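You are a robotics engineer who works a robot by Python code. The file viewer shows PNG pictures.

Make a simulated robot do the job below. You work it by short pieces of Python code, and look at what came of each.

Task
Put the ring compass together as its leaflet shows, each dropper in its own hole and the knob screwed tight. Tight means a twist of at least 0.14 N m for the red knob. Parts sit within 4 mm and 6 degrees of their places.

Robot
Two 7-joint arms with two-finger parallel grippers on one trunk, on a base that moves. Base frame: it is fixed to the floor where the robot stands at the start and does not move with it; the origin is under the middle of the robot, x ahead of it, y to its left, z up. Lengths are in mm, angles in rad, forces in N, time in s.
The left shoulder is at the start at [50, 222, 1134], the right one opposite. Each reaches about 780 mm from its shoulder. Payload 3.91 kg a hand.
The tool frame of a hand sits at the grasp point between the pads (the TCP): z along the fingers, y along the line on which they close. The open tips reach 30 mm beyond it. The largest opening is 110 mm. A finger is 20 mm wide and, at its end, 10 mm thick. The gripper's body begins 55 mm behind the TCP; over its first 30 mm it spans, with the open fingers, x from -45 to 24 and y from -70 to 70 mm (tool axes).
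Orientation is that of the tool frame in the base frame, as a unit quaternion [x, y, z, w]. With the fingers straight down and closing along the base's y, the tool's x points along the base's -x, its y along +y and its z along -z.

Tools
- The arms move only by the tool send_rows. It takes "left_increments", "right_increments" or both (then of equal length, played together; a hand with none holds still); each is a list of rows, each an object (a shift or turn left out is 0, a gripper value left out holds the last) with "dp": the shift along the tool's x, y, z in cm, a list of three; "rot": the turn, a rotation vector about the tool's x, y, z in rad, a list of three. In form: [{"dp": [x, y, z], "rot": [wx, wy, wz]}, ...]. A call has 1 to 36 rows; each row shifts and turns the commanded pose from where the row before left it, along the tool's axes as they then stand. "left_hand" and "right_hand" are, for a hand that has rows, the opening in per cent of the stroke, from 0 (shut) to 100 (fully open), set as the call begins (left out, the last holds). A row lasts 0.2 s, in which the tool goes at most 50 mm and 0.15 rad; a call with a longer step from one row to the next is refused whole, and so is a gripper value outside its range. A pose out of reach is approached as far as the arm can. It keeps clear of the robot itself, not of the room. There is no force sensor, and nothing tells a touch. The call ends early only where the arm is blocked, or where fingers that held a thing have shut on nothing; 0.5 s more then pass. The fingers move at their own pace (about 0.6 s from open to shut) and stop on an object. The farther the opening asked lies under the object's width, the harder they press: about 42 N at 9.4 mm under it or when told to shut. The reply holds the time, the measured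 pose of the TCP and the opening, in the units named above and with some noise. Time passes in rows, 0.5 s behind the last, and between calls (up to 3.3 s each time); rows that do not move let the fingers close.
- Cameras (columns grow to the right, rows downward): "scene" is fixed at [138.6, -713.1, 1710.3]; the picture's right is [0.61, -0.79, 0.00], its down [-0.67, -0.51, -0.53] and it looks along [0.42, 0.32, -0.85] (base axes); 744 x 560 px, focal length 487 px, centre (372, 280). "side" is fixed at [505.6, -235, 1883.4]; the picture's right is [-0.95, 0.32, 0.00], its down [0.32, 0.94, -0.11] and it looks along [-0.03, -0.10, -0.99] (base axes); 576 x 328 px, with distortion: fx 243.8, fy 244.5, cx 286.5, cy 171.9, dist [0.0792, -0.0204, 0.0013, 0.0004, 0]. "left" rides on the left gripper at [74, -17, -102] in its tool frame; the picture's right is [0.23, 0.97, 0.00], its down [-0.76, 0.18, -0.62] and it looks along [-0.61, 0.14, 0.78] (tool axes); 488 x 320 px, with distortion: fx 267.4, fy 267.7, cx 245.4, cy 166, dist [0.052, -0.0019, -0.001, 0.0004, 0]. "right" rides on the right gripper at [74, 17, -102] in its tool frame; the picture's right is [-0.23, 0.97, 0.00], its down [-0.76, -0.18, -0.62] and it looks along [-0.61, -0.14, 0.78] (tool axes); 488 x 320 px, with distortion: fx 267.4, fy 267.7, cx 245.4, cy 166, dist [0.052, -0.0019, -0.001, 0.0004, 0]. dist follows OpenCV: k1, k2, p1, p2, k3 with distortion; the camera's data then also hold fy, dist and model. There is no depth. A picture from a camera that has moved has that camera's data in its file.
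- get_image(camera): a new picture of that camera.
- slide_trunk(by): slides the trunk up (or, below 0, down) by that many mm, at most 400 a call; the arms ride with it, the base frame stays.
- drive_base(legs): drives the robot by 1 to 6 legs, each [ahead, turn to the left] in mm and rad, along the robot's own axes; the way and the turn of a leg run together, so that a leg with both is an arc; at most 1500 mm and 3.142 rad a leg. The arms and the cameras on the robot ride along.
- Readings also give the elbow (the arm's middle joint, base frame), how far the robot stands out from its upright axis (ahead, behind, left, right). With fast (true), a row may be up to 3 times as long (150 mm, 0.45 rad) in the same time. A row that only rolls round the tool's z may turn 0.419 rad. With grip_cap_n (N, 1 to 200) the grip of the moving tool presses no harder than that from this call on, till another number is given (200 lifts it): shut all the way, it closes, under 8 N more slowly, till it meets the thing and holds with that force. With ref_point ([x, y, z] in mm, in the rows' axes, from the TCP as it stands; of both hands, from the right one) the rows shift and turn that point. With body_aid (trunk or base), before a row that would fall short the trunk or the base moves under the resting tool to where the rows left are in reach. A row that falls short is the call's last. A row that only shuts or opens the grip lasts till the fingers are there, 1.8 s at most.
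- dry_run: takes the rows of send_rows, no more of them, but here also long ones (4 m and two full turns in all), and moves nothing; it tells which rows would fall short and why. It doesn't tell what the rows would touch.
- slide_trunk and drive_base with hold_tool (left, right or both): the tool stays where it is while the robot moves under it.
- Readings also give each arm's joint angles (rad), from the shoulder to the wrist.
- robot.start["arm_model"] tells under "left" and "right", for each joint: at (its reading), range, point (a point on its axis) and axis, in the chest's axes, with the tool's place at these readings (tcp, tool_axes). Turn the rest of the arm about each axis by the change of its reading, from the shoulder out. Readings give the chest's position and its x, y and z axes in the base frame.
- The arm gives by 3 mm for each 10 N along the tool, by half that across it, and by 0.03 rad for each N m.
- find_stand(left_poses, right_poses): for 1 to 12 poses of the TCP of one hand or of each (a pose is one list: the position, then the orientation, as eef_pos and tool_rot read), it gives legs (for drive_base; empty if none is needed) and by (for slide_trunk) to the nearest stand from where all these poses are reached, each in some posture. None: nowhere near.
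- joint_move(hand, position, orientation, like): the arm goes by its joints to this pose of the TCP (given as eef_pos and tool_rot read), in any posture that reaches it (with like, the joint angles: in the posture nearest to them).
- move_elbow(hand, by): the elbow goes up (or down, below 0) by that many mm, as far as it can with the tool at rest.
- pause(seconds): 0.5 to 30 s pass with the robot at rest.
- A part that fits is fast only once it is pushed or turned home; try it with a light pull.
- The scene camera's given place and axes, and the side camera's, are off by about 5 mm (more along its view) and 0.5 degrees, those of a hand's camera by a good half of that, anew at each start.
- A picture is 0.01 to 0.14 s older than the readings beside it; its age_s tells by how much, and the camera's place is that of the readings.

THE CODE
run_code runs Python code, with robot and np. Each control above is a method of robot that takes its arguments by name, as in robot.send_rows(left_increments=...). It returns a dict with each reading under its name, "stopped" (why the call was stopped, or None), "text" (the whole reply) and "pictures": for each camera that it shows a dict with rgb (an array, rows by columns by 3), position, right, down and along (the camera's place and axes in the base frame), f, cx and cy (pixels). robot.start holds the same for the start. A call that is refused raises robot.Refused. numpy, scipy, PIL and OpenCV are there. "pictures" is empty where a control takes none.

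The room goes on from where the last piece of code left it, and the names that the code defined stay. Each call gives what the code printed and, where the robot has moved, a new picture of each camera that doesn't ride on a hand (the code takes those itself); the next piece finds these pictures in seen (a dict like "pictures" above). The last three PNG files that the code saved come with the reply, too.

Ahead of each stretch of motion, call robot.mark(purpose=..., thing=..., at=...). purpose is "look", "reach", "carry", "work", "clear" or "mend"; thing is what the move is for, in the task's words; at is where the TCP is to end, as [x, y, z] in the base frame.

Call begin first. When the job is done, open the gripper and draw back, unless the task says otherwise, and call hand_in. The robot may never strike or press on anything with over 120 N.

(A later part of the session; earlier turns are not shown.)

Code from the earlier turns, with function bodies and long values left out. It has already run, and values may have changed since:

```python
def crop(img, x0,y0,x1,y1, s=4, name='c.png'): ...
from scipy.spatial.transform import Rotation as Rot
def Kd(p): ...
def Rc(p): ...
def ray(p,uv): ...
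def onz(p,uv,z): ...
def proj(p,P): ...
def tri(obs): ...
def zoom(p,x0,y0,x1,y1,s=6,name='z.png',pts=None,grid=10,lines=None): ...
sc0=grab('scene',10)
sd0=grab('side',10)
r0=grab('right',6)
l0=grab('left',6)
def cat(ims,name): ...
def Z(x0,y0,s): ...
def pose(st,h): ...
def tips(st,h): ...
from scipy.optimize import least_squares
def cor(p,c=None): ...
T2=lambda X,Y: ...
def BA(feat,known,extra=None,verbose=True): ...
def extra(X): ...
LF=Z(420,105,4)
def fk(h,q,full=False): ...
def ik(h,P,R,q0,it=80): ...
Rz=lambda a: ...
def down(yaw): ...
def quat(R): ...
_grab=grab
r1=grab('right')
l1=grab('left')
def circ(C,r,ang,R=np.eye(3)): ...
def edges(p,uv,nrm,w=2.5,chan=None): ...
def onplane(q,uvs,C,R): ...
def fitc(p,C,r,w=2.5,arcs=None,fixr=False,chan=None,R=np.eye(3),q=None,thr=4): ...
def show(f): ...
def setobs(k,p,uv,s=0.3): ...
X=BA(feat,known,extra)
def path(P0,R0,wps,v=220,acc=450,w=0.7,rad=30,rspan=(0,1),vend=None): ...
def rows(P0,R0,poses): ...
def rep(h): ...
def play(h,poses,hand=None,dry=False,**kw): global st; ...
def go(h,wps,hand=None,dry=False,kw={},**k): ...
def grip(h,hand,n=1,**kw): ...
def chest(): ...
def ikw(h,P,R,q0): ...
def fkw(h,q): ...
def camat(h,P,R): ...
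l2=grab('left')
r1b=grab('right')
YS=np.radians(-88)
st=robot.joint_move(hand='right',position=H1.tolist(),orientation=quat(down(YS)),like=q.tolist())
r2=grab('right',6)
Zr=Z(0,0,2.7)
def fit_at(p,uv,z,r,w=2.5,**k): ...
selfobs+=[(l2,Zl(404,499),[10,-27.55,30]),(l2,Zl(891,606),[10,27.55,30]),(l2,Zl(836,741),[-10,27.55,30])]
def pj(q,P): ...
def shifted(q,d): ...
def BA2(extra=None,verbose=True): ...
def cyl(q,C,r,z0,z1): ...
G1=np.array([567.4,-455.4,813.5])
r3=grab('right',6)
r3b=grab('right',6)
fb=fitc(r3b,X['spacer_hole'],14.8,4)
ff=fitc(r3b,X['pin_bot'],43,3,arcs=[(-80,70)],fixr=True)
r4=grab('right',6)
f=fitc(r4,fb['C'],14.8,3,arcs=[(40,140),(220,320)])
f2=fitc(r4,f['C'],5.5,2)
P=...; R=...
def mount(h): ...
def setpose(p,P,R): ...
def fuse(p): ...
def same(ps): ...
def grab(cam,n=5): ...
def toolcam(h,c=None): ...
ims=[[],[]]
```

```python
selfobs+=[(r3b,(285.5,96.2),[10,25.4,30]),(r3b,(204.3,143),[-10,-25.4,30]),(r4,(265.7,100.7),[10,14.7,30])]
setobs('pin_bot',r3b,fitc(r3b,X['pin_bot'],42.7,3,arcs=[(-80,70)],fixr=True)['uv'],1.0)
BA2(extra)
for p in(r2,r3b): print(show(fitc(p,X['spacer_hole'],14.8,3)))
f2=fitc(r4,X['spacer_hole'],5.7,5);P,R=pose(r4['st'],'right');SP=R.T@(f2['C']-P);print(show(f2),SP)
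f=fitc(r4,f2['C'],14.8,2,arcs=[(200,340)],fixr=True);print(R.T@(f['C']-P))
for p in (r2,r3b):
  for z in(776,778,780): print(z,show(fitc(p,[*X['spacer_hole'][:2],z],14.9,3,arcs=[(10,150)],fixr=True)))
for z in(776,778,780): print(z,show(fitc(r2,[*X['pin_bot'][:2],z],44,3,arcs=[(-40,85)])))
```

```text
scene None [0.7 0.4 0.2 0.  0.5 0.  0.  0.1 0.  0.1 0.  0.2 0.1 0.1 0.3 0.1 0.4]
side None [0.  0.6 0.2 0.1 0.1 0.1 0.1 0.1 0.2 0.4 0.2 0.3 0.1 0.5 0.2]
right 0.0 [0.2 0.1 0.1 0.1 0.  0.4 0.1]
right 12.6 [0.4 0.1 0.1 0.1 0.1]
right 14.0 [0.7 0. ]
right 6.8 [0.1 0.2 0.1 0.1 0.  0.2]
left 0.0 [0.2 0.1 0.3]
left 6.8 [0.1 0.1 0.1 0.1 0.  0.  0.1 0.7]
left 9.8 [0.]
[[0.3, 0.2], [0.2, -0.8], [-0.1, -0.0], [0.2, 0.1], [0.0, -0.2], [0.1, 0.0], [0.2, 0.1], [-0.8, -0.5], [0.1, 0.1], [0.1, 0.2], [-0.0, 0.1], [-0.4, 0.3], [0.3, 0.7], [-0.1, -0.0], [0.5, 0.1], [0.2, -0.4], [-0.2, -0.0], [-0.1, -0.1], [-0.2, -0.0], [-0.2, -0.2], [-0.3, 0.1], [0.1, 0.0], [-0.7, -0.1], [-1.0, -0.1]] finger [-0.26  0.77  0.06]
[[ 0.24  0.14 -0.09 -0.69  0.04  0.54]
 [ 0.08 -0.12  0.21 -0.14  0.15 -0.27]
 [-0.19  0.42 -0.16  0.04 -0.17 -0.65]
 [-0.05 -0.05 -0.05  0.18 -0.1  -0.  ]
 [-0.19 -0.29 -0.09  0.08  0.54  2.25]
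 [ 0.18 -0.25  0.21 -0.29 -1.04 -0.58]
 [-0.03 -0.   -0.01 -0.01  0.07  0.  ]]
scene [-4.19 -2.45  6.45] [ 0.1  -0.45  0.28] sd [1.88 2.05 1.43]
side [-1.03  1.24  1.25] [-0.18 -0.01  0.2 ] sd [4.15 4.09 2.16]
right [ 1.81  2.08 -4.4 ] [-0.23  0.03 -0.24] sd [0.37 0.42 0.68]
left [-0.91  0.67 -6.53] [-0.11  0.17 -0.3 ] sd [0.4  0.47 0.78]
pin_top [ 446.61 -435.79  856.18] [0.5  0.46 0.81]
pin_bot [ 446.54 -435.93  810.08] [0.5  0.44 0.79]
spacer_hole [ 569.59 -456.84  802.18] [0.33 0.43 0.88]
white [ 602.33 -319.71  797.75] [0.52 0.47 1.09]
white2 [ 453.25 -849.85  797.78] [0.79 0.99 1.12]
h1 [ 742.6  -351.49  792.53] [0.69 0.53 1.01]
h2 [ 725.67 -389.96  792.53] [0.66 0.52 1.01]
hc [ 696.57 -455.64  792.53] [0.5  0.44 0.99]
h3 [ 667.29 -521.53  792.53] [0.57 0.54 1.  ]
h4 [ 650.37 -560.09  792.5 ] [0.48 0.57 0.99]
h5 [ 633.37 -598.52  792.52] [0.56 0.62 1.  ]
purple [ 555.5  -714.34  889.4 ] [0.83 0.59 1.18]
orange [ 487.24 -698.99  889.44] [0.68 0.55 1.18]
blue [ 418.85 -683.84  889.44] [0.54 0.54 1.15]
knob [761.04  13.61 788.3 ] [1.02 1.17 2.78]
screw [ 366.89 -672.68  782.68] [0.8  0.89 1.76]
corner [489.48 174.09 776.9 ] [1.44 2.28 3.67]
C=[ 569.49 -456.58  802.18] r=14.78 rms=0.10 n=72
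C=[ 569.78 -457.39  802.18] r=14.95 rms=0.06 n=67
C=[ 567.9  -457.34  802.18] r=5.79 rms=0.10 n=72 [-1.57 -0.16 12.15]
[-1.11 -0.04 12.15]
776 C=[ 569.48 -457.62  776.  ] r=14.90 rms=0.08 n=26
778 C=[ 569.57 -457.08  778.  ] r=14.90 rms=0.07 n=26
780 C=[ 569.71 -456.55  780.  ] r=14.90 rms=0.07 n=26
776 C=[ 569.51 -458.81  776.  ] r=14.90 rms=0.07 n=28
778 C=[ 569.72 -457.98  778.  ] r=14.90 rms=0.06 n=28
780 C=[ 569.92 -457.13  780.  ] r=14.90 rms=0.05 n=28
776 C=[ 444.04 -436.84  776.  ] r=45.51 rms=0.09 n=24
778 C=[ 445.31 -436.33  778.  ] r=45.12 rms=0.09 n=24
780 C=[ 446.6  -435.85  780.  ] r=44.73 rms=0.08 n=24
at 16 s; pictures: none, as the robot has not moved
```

```python
SP=np.array([-1.2,-0.1,12.15]); PIN=np.array([446.55,-435.9]); BIAS={'right':np.array([0.4,-0.3,0.4]),'left':np.array([2,-2.1,-0.9])}
def tcp_for(h,pt,off,R): return np.array(pt,float)-R@np.array(off)-BIAS[h]
T=tcp_for('right',[*PIN,856.2+7+22],SP,down(YS));print(T)
robot.mark(purpose='carry',thing='brass spacer',at=[T[0],T[1],844.5])
go('right',[[G1[0],G1[1],895],[T[0]+25,T[1]-4,906],(T,down(YS))],v=170,rad=50)
r5=grab('right',8)
f=fitc(r5,X['pin_bot'],43,3);print(show(f))
q=cor(r5)
zoom(r5,110,0,380,210,4.8,'a.png',pts=f['e'],lines=cyl(q,PIN,5,810,810))
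```

```text
[ 446.21 -434.4   896.95]
right t 17.6 pos [ 446.5 -433.3  898.2] err [0.29 1.1  1.25] rot err(mrad) [-1.4  1.4 -6.6] open 29.4 q [1.398, 0.806, -1.588, 2.388, -1.754, 1.564, -0.209] elbow [378.5, -712.5, 1096.6] chest [194.8, -246.7, 1133.9] stopped None
C=[ 446.68 -436.84  810.08] r=43.64 rms=0.23 n=45
at 18 s; pictures: scene, side, a.png
```

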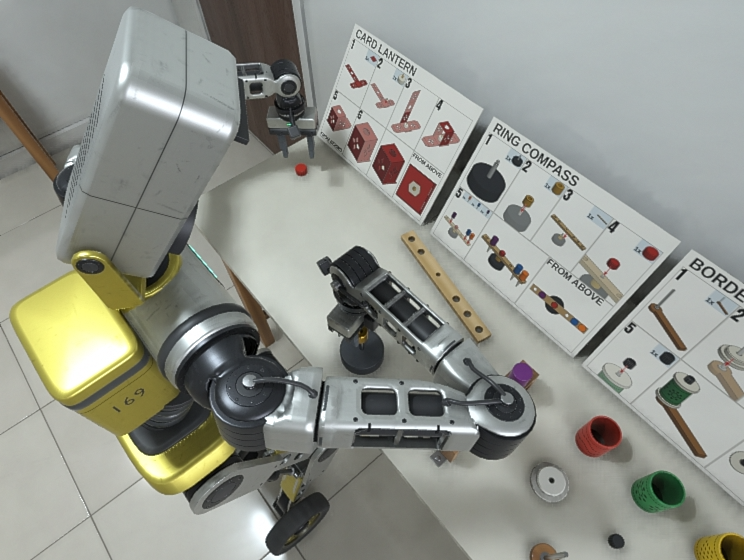

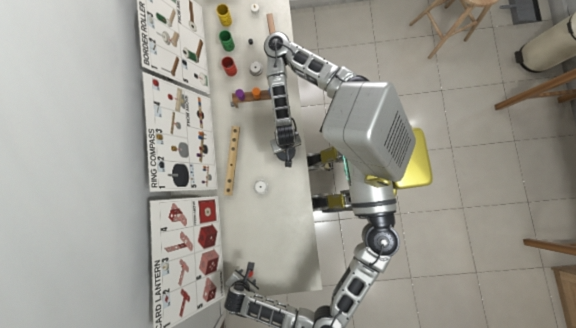

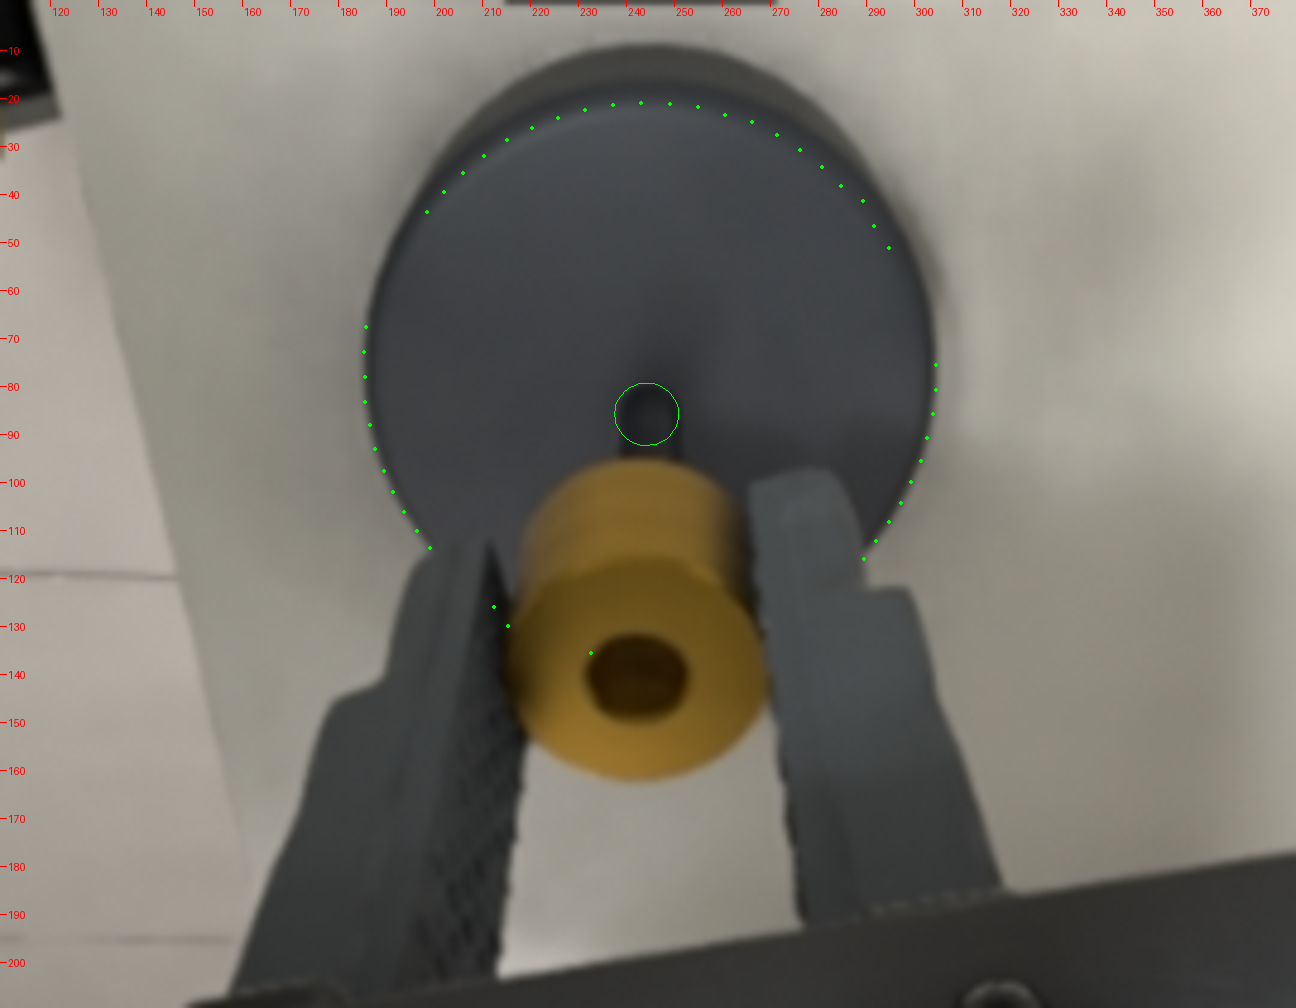

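```python
def footfit(p,C0,az):
    a=fitc(p,[*C0,808.5],44.8,2.5,arcs=[(az+85,az+130),(az-130,az-85)],chan=[.6,.6,.6])
    b=fitc(p,[*C0,780],a['r'],2.5,arcs=[(az-55,az+55)],fixr=True,chan=[.6,.6,.6])
    print('top',show(a),'bottom',show(b)); return a,b
a,b=footfit(r5,PIN,80)
c=fitc(r5,[*PIN,810],5,2,arcs=[(-10,170)],fixr=True,chan=[.6,.6,.6],thr=2);print('pin base',show(c))
P,R=pose(r5['st'],'right'); top=P+R@SP; print('tcp',P,'spacer',top)
f=fitc(r5,top,14.95,2,arcs=[(200,340)],fixr=True);print(show(f)); f1=fitc(r5,top,5.7,2);print(show(f1)); f2=fitc(r5,top-[0,0,22],14.95,2,arcs=[(20,140)],fixr=True);print(show(f2))
sc3=grab('scene',8)
cat([zoom(sc3,340,310,385,365,14,None,lines=[proj(cor(sc3),[[*PIN,810],[*PIN,890]])]),zoom(sc3,340,310,385,365,14,None)],'a.png')
```

```text
top C=[ 447.09 -435.66  808.5 ] r=44.50 rms=0.08 n=16 bottom C=[ 447.08 -435.57  780.  ] r=44.50 rms=0.06 n=22
pin base C=[ 447.09 -436.22  810.  ] r=5.00 rms=0.07 n=36
tcp [ 446.48 -433.12  898.2 ] spacer [ 446.39 -434.34  886.05]
C=[ 446.38 -433.94  886.05] r=14.95 rms=0.07 n=28
C=[ 446.29 -434.71  886.05] r=5.79 rms=0.07 n=72
C=[ 446.56 -433.89  864.05] r=14.95 rms=0.06 n=23
at 18 s; pictures: a.png
```

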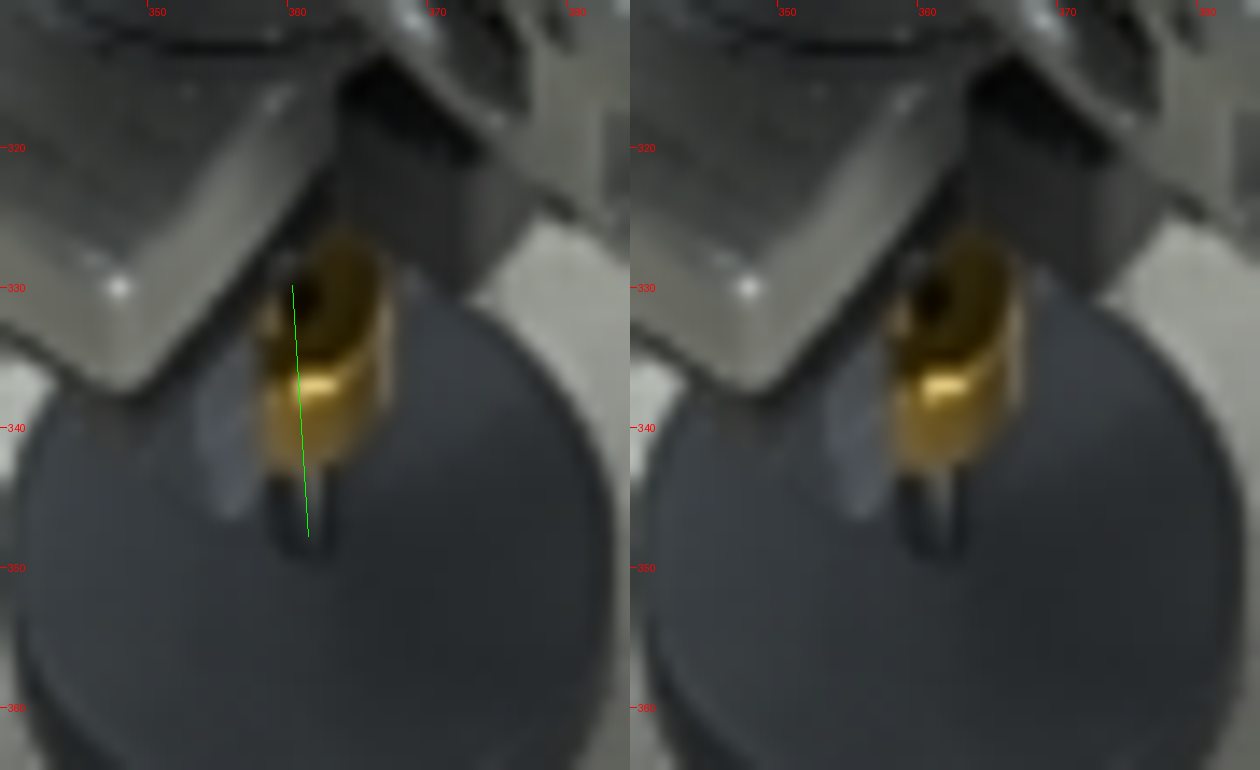

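```python
T2_=T+[0.5,-1.3,0]
go('right',[T2_+[0,0,-5],(T2_+[0,0,-16],down(YS))],v=25,acc=100,rad=2)
r6=grab('right',6)
a,b=footfit(r6,PIN,80)
P,R=pose(r6['st'],'right'); top=P+R@SP; print('tcp',P,'spacer',top)
g1=fitc(r6,top,5.7,2);print(show(g1),g1['uv'],f1['uv'])
zoom(r6,110,0,380,210,4,'a.png')
```

```text
right t 19.1 pos [ 447.6 -435.4  881.5] err [0.89 0.3  0.55] rot err(mrad) [-1.4  1.4 -3.8] open 29.4 q [1.361, 0.812, -1.62, 2.37, -1.813, 1.538, -0.227] elbow [373.1, -714.4, 1087.5] chest [194.8, -246.7, 1133.9] stopped None
top C=[ 447.32 -435.99  808.5 ] r=44.56 rms=0.03 n=15 bottom C=[ 447.44 -435.88  780.  ] r=44.56 rms=0.05 n=22
tcp [ 447.54 -435.22  881.57] spacer [ 447.46 -436.44  869.42]
C=[ 447.37 -436.86  869.42] r=5.71 rms=0.12 n=72 [242.25 141.17] [242.23 141.09]
at 19 s; pictures: scene, side, a.png
```

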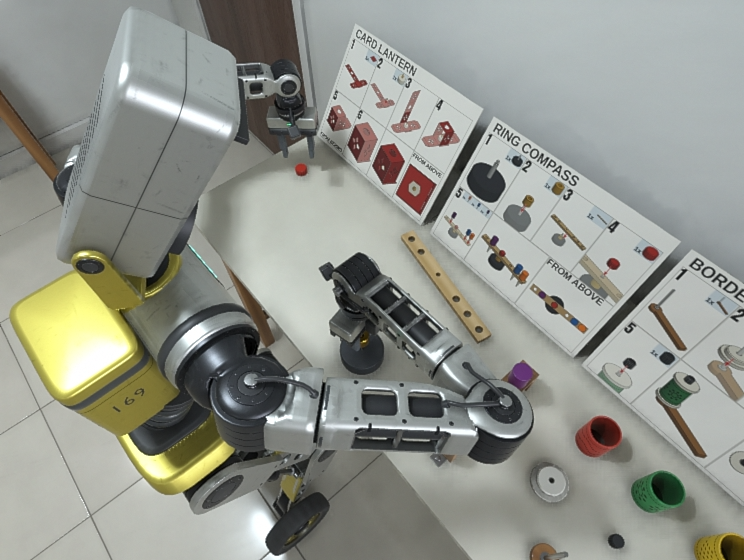

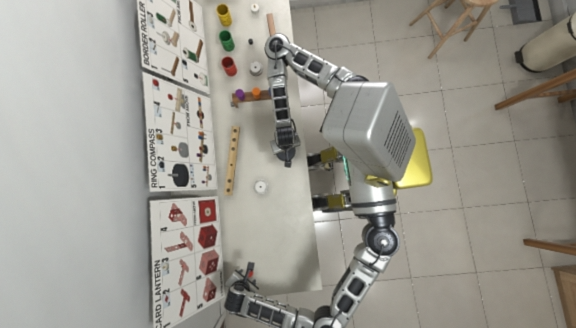

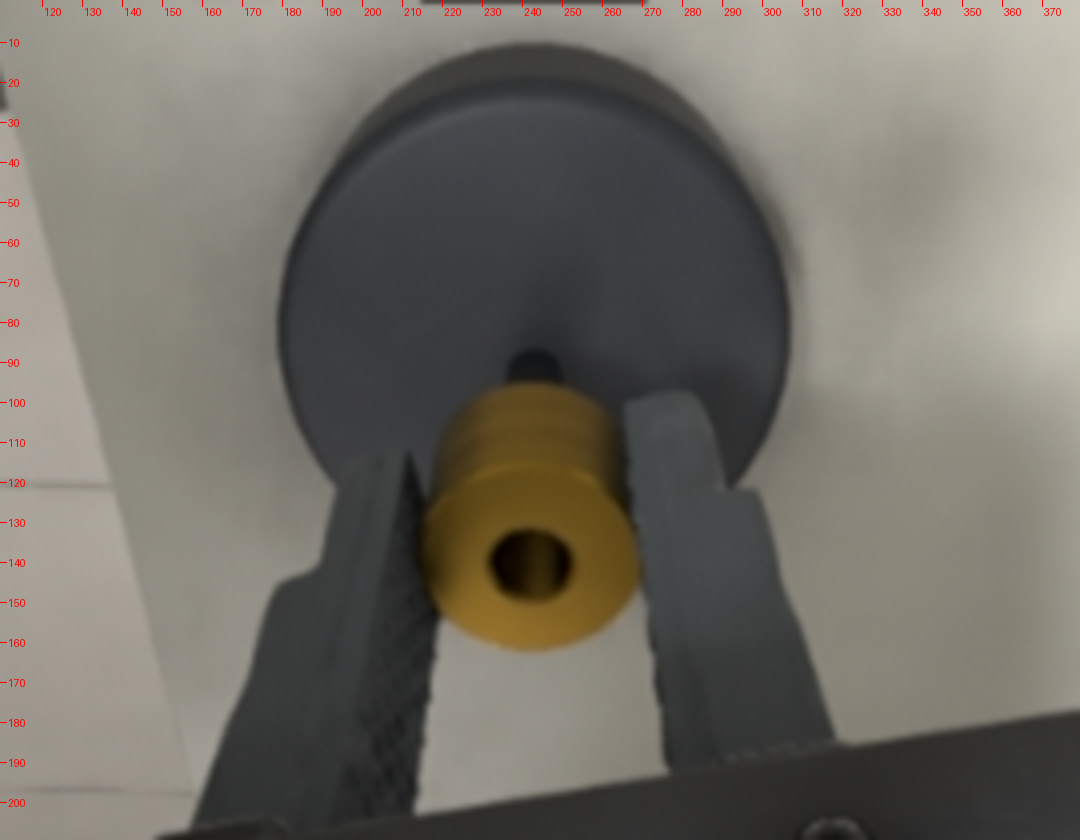

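```python
T3_=np.array([T2_[0]-0.1,T2_[1]+0.3,842.5])
go('right',[(T3_,down(YS))],v=40,acc=120)
r7=grab('right',8)
a,b=footfit(r7,PIN,80)
P,R=pose(r7['st'],'right'); top=P+R@SP; print('tcp',P,'spacer',top)
g=fitc(r7,top,14.95,2,arcs=[(200,240),(300,340)],fixr=True);print(show(g),g['uv'],f['uv'])
q=cor(r7)
zoom(r7,170,70,320,220,7,'a.png',lines=cyl(q,a['C'],4,856.2,856.2))
```

```text
right t 20.7 pos [ 446.5 -435.5  845.5] err [-0.11 -0.1   3.  ] rot err(mrad) [ 0.   0.  -3.8] open 29.4 q [1.281, 0.806, -1.679, 2.328, -1.932, 1.484, -0.244] elbow [369.5, -712.3, 1069.2] chest [194.0, -246.6, 1133.7] stopped None
top C=[ 446.4  -435.58  808.5 ] r=44.23 rms=0.04 n=13 bottom C=[ 446.5  -435.21  780.  ] r=44.23 rms=0.07 n=22
tcp [ 446.43 -435.31  845.76] spacer [ 446.35 -436.51  833.61]
C=[ 446.43 -436.68  833.61] r=14.95 rms=0.07 n=16 [242.47 140.73] [242.1  139.87]
at 21 s; pictures: scene, side, a.png
```

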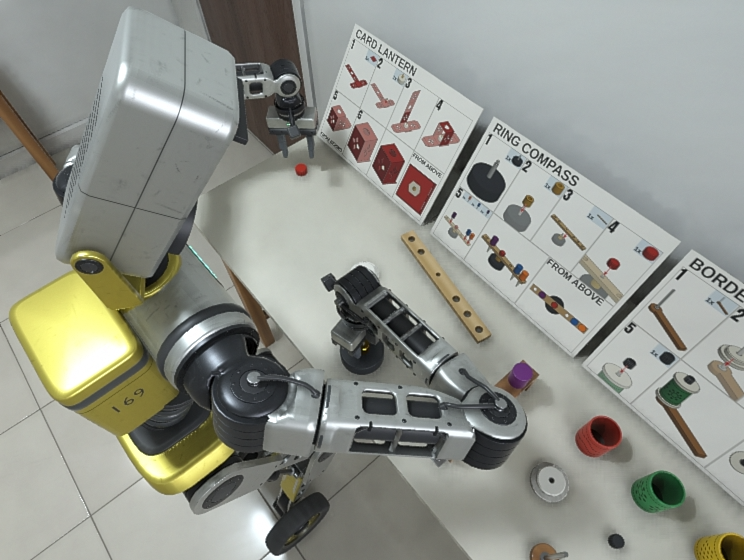

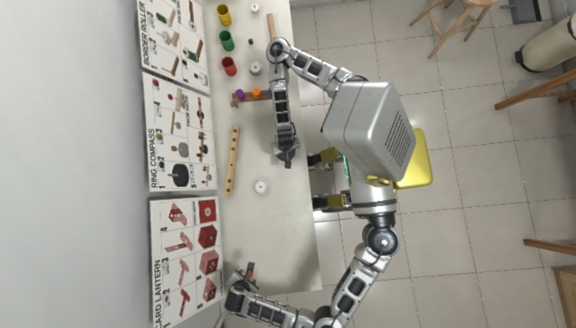

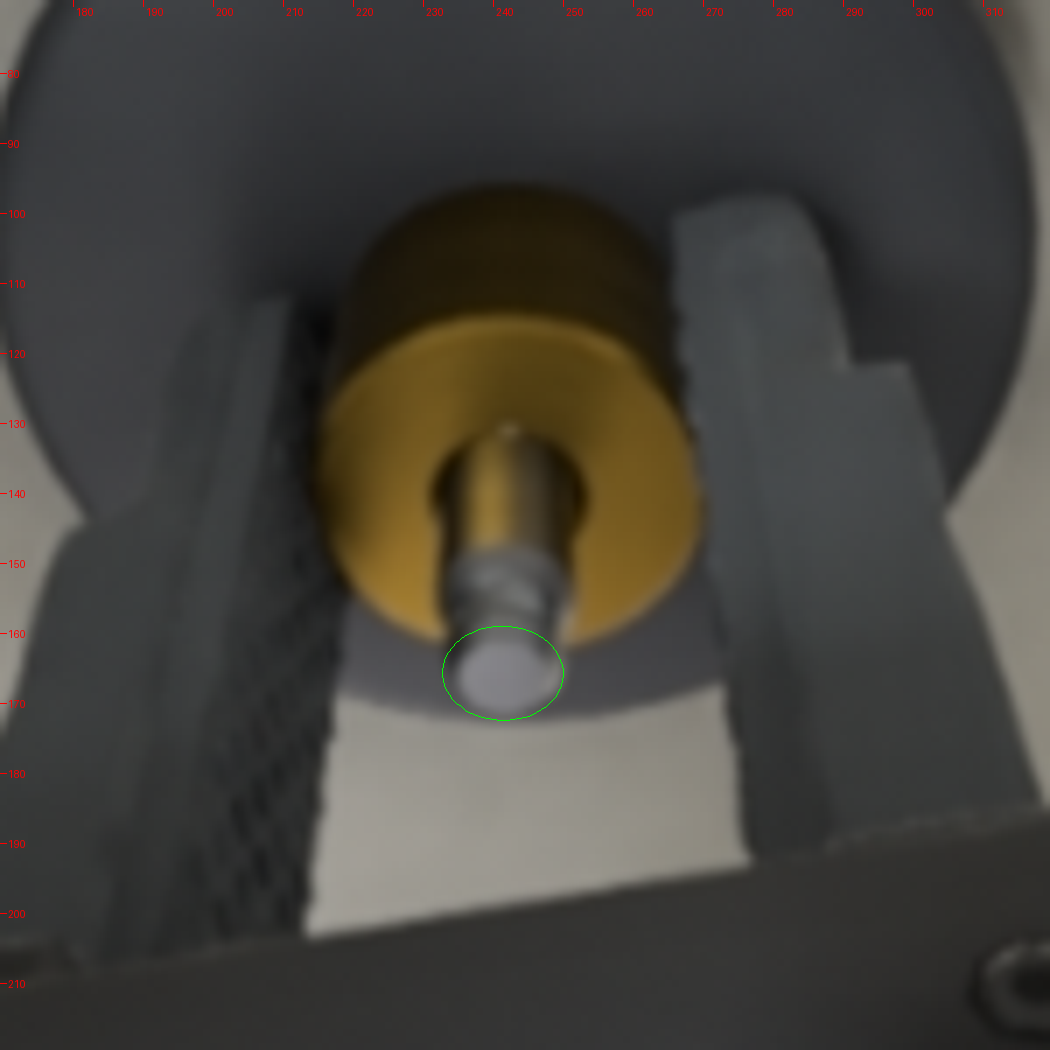

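```python
PIN=np.array([446.7,-435.8])
d=X['h1']-X['h5']; BD=np.arctan2(d[1],d[0]); YB=BD-np.pi; nb=np.array([np.sin(BD),-np.cos(BD),0])
e1=onz(cor(r2),Zr(1212,437),783);e2=onz(cor(r2),Zr(1315,255),783);print('leaflet foot from bar',(e1-X['hc'])@nb,(e2-X['hc'])@nb)
tp,er=tri([(cor(sc0),LF(295,47)),(cor(sd0),(149,194))]);print('leaflet top',tp,er,(tp-X['hc'])@nb)
robot.mark(purpose='clear',thing='brass spacer',at=[T3_[0],T3_[1],905])
grip('right',52,n=1)
HB=np.array([X['hc'][0]-0.4,X['hc'][1]+0.2,850])
robot.mark(purpose='reach',thing='wooden bar',at=[HB[0],HB[1],812])
go('right',[[T3_[0],T3_[1],915],[HB[0]-8,HB[1],900],(HB,down(YB))],v=190,rad=30,rspan=(0.2,0.85))
r8=grab('right',6); Es=[]
for k,r in(('h2',8.2),('hc',5.5),('h3',8.2)):
    try:
        f=fitc(r8,X[k],r,3,chan=[.6,.6,.6]);print(k,show(f),X[k]);Es+=list(f['e'])
    except Exception as e: print(k,'no')
zoom(r8,0,0,488,260,2.7,'a.png',pts=Es,grid=20)
```

```text
leaflet foot from bar 97.19527156418056 78.85907033556478
leaflet top [ 945.64 -398.62 1032.95] [1.0, 1.0] 204.73203740429773
right t 21.3 pos [ 447.9 -435.8  842.5] err [ 1.29 -0.4   0.  ] rot err(mrad) [-1.4  1.4 -3.8] open 57.5 q [1.274, 0.806, -1.684, 2.325, -1.944, 1.478, -0.246] elbow [368.0, -709.3, 1068.2] chest [194.5, -246.9, 1133.2] stopped None
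right t 24.1 pos [ 694.8 -456.8  851.4] err [-1.37 -1.36  1.4 ] rot err(mrad) [-1.7 -1.1  3.2] open 57.5 q [1.372, 0.377, -1.552, 1.225, -1.73, 1.459, -0.492] elbow [454.1, -616.1, 1077.1] chest [195.0, -245.9, 1133.8] stopped None
h2 no
hc C=[ 697.34 -455.82  792.53] r=5.34 rms=0.07 n=72 [ 696.57 -455.64  792.53]
h3 C=[ 668.36 -521.44  792.53] r=8.25 rms=0.08 n=72 [ 667.29 -521.53  792.53]
at 24 s; pictures: scene, side, a.png
```

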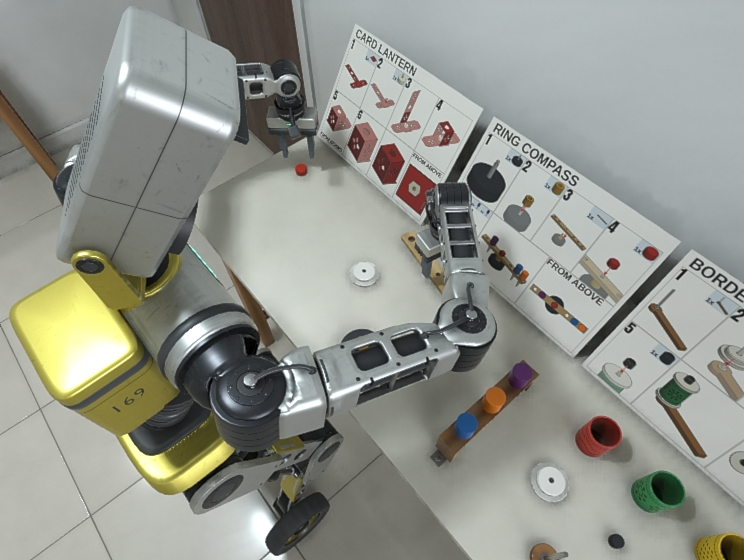

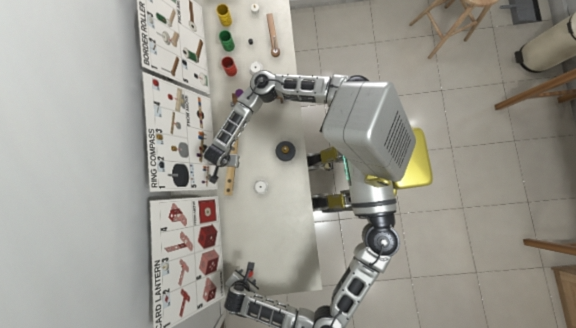

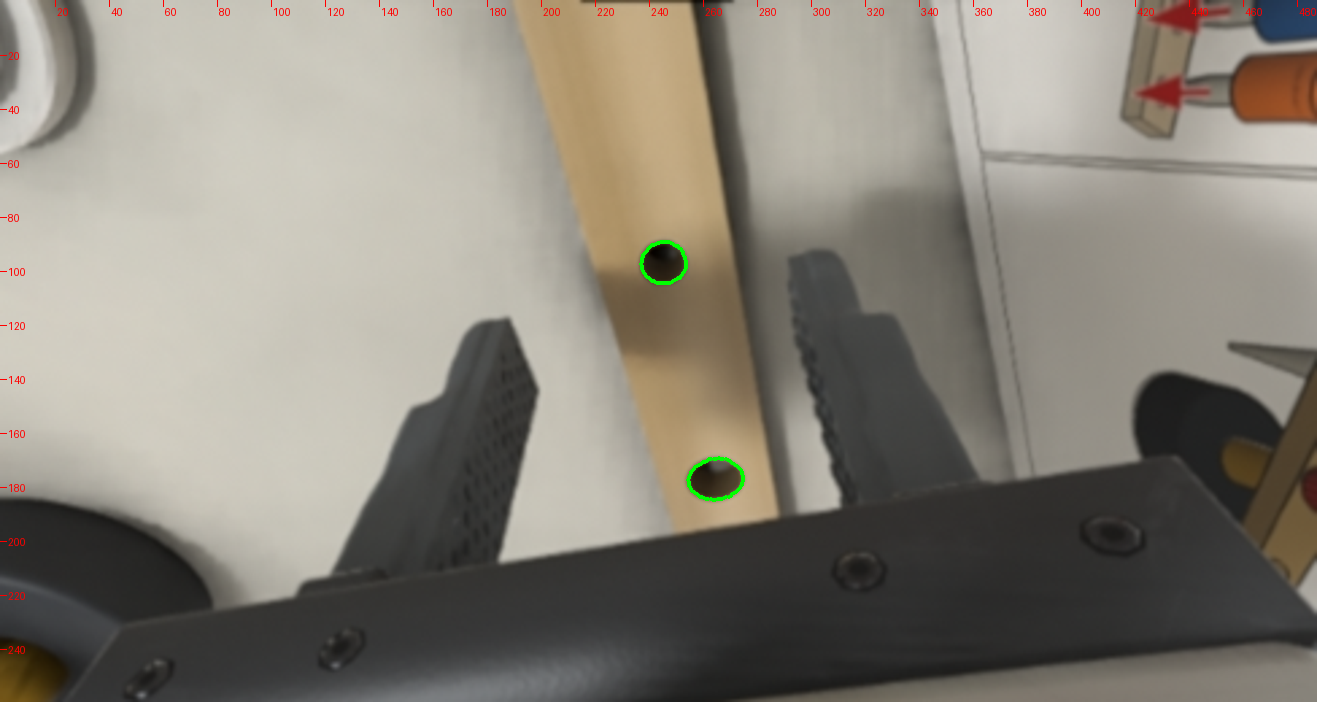

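```python
for k,r in(('hc',5.5),('h3',8.2)): setobs(k,r8,fitc(r8,X[k],r,3,chan=[.6,.6,.6])['uv'],.25)
G2=np.array([HB[0]+2.1,HB[1]+0.9,811.8])
go('right',[(G2,down(YB))],v=80,acc=250)
r9=grab('right',6)
for k,r in(('hc',5.5),):
    f=fitc(r9,X[k],r,3,chan=[.6,.6,.6]);print(k,show(f),X[k]);setobs(k,r9,f['uv'],.25)
grip('right',0,n=3,grip_cap_n=40)
r10=grab('right',6)
f=fitc(r10,X['hc'],5.4,3,chan=[.6,.6,.6]);P,R=pose(r10['st'],'right');print(show(f),R.T@(f['C']-P),f['uv']); fh=f
zoom(r10,110,0,380,220,4.5,'a.png',pts=f['e'],grid=20)
```

```text
right t 25.1 pos [ 698.5 -454.9  812.5] err [ 0.23 -0.36  0.7 ] rot err(mrad) [-1.7 -1.1  3.2] open 57.5 q [1.309, 0.335, -1.574, 1.136, -1.761, 1.386, -0.531] elbow [460.1, -603.1, 1060.4] chest [195.0, -245.9, 1133.8] stopped None
hc C=[ 696.28 -455.38  792.53] r=5.41 rms=0.05 n=72 [ 696.57 -455.64  792.53]
right t 26.1 pos [ 698.5 -454.9  812.6] err [ 0.23 -0.36  0.8 ] rot err(mrad) [-1.1  1.7  3.2] open 33.5 q [1.309, 0.335, -1.574, 1.136, -1.761, 1.386, -0.531] elbow [460.1, -603.1, 1060.4] chest [195.0, -245.9, 1133.8] stopped None
C=[ 697.63 -456.2   792.53] r=5.47 rms=0.06 n=72 [-1.67 -0.32 20.09] [242.24 133.34]
at 26 s; pictures: scene, side, a.png
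```

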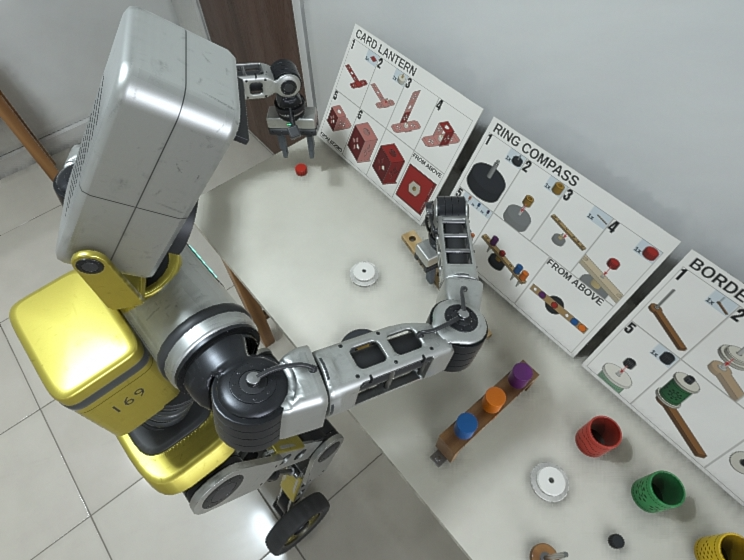

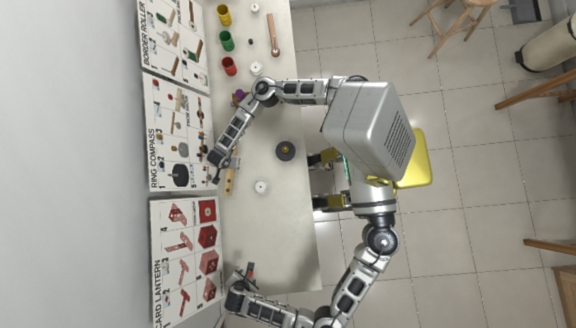

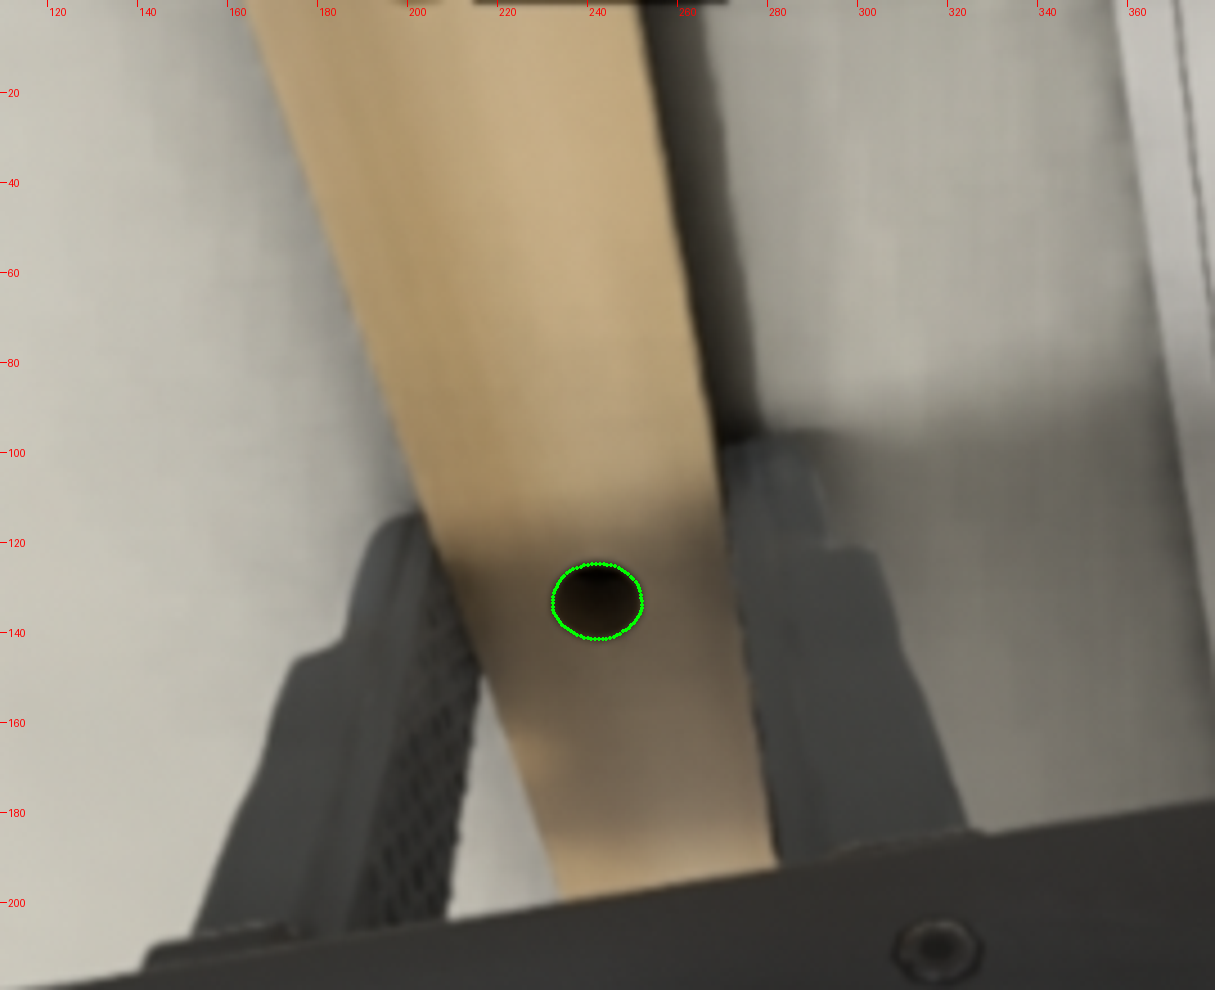

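```python
BH=np.array([-1.67,-0.32,20.1])
TB=np.array([446.6,-434.5,896.])
robot.mark(purpose='carry',thing='wooden bar',at=[TB[0],TB[1],865])
go('right',[[G2[0]-3,G2[1],880],[TB[0]+50,TB[1]-3,908],[TB[0]+2,TB[1],906],(TB,down(YS))],v=160,acc=300,rad=45,rspan=(0.2,0.9))
r11=grab('right',8)
def footfit(p,C0,az,arcs=None):
    a=fitc(p,[*C0,809],44.5,2.5,arcs=arcs or [(az+85,az+130),(az-130,az-85)],chan=[.6,.6,.6],fixr=True)
    print('top',show(a)); return a
a=footfit(r11,PIN,80)
b=fitc(r11,[*PIN,780],44.5,2.5,arcs=[(15,45),(135,150)],fixr=True,chan=[.6,.6,.6]);print(show(b))
P,R=pose(r11['st'],'right'); top=P+R@BH
f=fitc(r11,top,5.4,3,chan=[.6,.6,.6]);print('hole',show(f),top,f['uv'],fh['uv'])
zoom(r11,110,0,380,220,4.5,'a.png',pts=np.r_[f['e'],a['e'],b['e']],grid=20)
sc4=grab('scene',8);zoom(sc4,310,280,450,440,6,'b.png',lines=[proj(cor(sc4),[[*PIN,810],[*PIN,top[2]]])])
```

```text
right t 29.2 pos [ 447.  -434.3  895.2] err [ 0.4  0.2 -0.8] rot err(mrad) [-1.4  1.4 -1. ] open 33.5 q [1.391, 0.813, -1.592, 2.382, -1.765, 1.557, -0.225] elbow [374.6, -714.3, 1094.8] chest [195.0, -245.9, 1134.3] stopped None
top C=[ 446.87 -433.59  809.  ] r=44.50 rms=0.15 n=16
C=[ 446.19 -433.85  780.  ] r=44.50 rms=0.11 n=6
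hole C=[ 446.76 -435.86  875.32] r=5.46 rms=0.06 n=72 [ 446.7  -436.01  875.32] [242.29 133.08] [242.24 133.34]
at 29 s; pictures: scene, side, a.png, b.png
```

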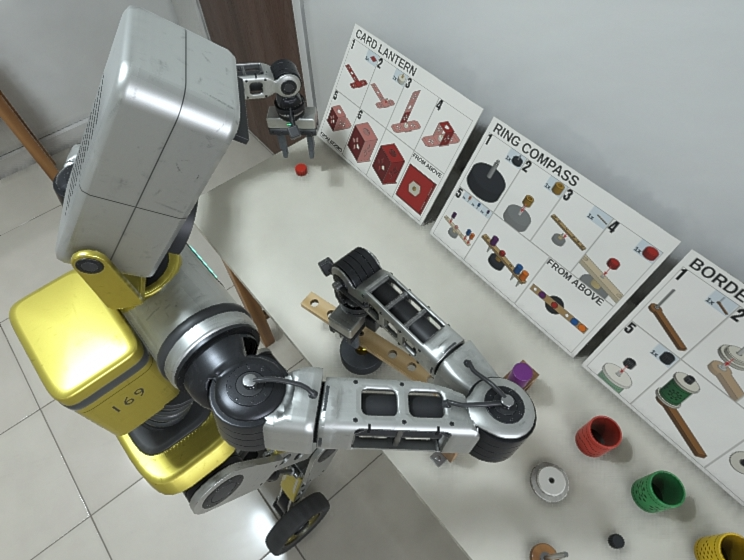

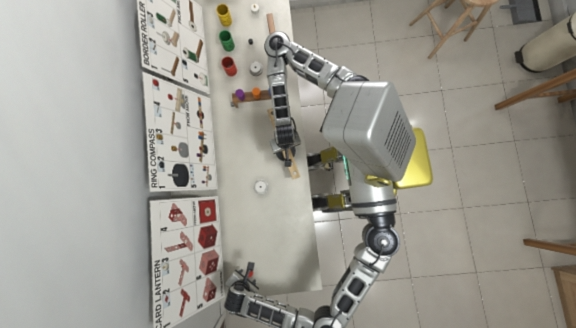

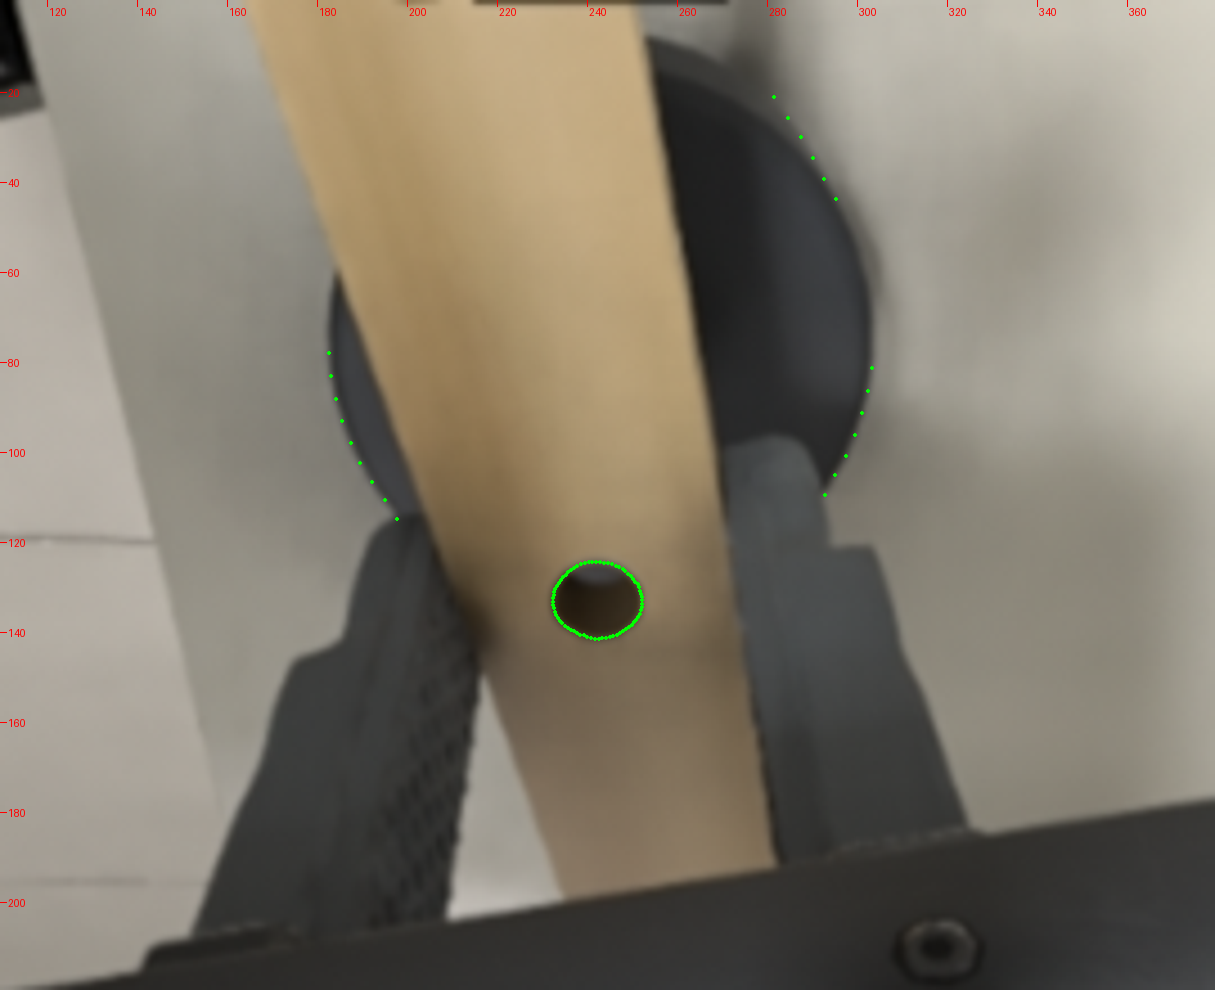

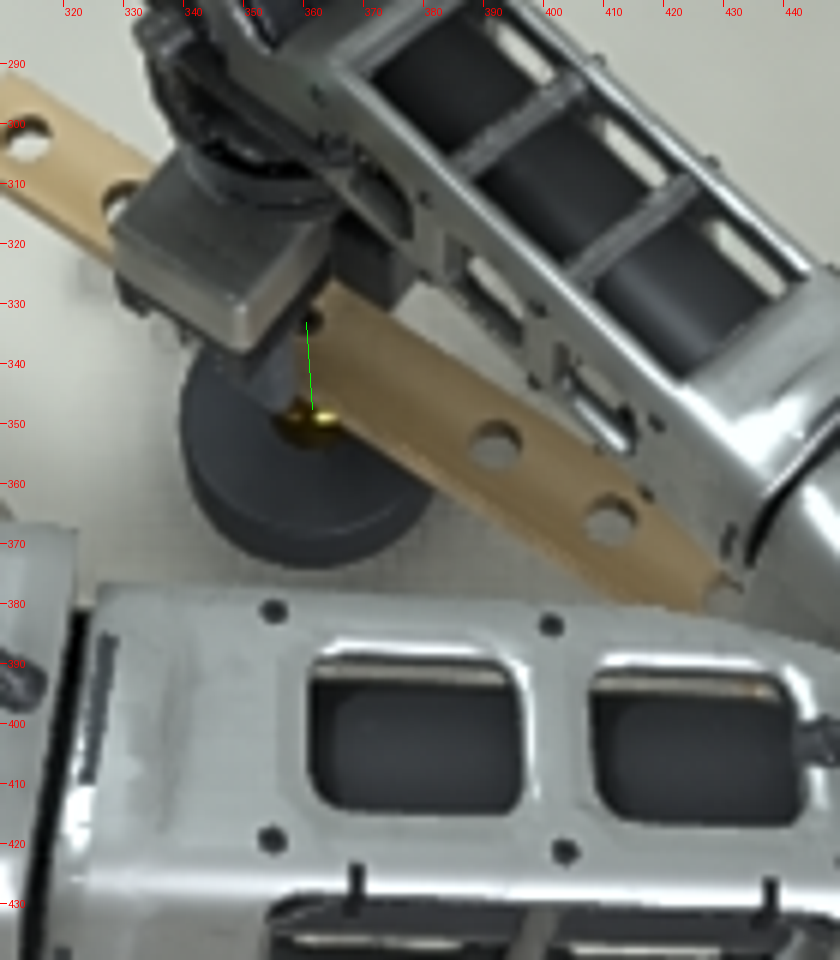

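```python
for p in(r5,r6,r7,r11):
    P,R=pose(p['st'],'right')
    a=fitc(p,[*PIN,809],44.5,2.5,arcs=[(165,205),(-35,0)],chan=[.6,.6,.6],fixr=True)
    b=fitc(p,[*PIN,780],44.5,2.5,arcs=[(20,65)],chan=[.6,.6,.6],fixr=True)
    q=cor(p)
    def res(x):
        return np.r_[np.linalg.norm(onplane(q,a['e'],[0,0,809+x[2]],np.eye(3))[:,:2]-x[:2],axis=1)-44.5,np.linalg.norm(onplane(q,b['e'],[0,0,780+x[2]],np.eye(3))[:,:2]-x[:2],axis=1)-44.5]
    s=least_squares(res,[*PIN,0],loss='cauchy',f_scale=.2)
    print(P,'top',a['C'][:2],'joint',s.x,np.abs(s.fun).mean().round(2),'rel',s.x[:2]-P[:2], 'cam-derived P',p['raw'][1]-R@mount('right')[0])
for p in(sc0,sc3,sc4):
    print(show(fitc(p,[*PIN,780],44.5,1.5,arcs=[(150,265)],chan=[.6,.6,.6],fixr=True)))
P,R=pose(r11['st'],'right'); top=P+R@BH
for s in(114,0,-72,-114):
    C=top+R[:,0]*s; f=fitc(sc4,C,8.1 if s else 5.3,1.2,fixr=True); print(s,C,show(f))
```

```text
[ 446.48 -433.12  898.2 ] top [ 447.18 -435.16] joint [ 447.09 -435.64   -0.49] 0.06 rel [ 0.62 -2.52] cam-derived P [ 446.4  -432.36  898.17]
[ 447.54 -435.22  881.57] top [ 447.4  -435.58] joint [ 447.37 -435.75   -0.17] 0.05 rel [-0.17 -0.53] cam-derived P [ 447.27 -434.47  881.83]
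[ 446.43 -435.31  845.76] top [ 446.65 -434.07] joint [ 446.4  -435.58   -1.07] 0.06 rel [-0.03 -0.26] cam-derived P [ 446.25 -434.58  846.8 ]
[ 446.99 -434.31  895.42] top [ 446.86 -433.46] joint [ 446.63 -434.87   -1.27] 0.09 rel [-0.36 -0.57] cam-derived P [ 446.94 -434.36  896.3 ]
C=[ 446.6  -435.83  780.  ] r=44.50 rms=0.20 n=23
C=[ 446.5 -435.7  780. ] r=44.50 rms=0.19 n=23
C=[ 446.49 -435.69  780.  ] r=44.50 rms=0.20 n=23
114 [ 442.84 -322.07  875.2 ] C=[ 444.27 -321.21  875.2 ] r=8.10 rms=0.26 n=66
0 [ 446.7  -436.01  875.32] C=[ 447.2  -435.11  875.32] r=5.30 rms=0.19 n=43
-72 [ 449.14 -507.97  875.4 ] C=[ 449.31 -507.83  875.4 ] r=8.10 rms=0.17 n=70
-114 [ 450.56 -549.94  875.44] C=[ 450.16 -550.19  875.44] r=8.10 rms=0.20 n=63
at 29 s; pictures: none, as the robot has not moved
```

```python
TB2=TB+[-0.2,0.6,0]
go('right',[TB2+[0,0,-4],(TB2+[0,0,-15],down(YS))],v=25,acc=100,rad=2)
r12=grab('right',6)
P,R=pose(r12['st'],'right'); top=P+R@BH
f=fitc(r12,top,5.4,2);print('hole',show(f),top,f['uv'],fh['uv'])
zoom(r12,190,90,300,180,9,'a.png',lines=cyl(cor(r12),top,3.3,856.5,856.5))
```

```text
right t 30.4 pos [ 446.9 -433.   882.4] err [0.5 0.9 1.4] rot err(mrad) [-1.4  1.4 -1. ] open 33.5 q [1.36, 0.805, -1.618, 2.368, -1.815, 1.539, -0.223] elbow [373.2, -711.0, 1087.5] chest [194.5, -246.7, 1134.2] stopped None
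hole C=[ 446.59 -434.27  862.2 ] r=5.44 rms=0.05 n=72 [ 446.54 -434.42  862.2 ] [242.27 133.08] [242.24 133.34]
at 30 s; pictures: scene, side, a.png
```

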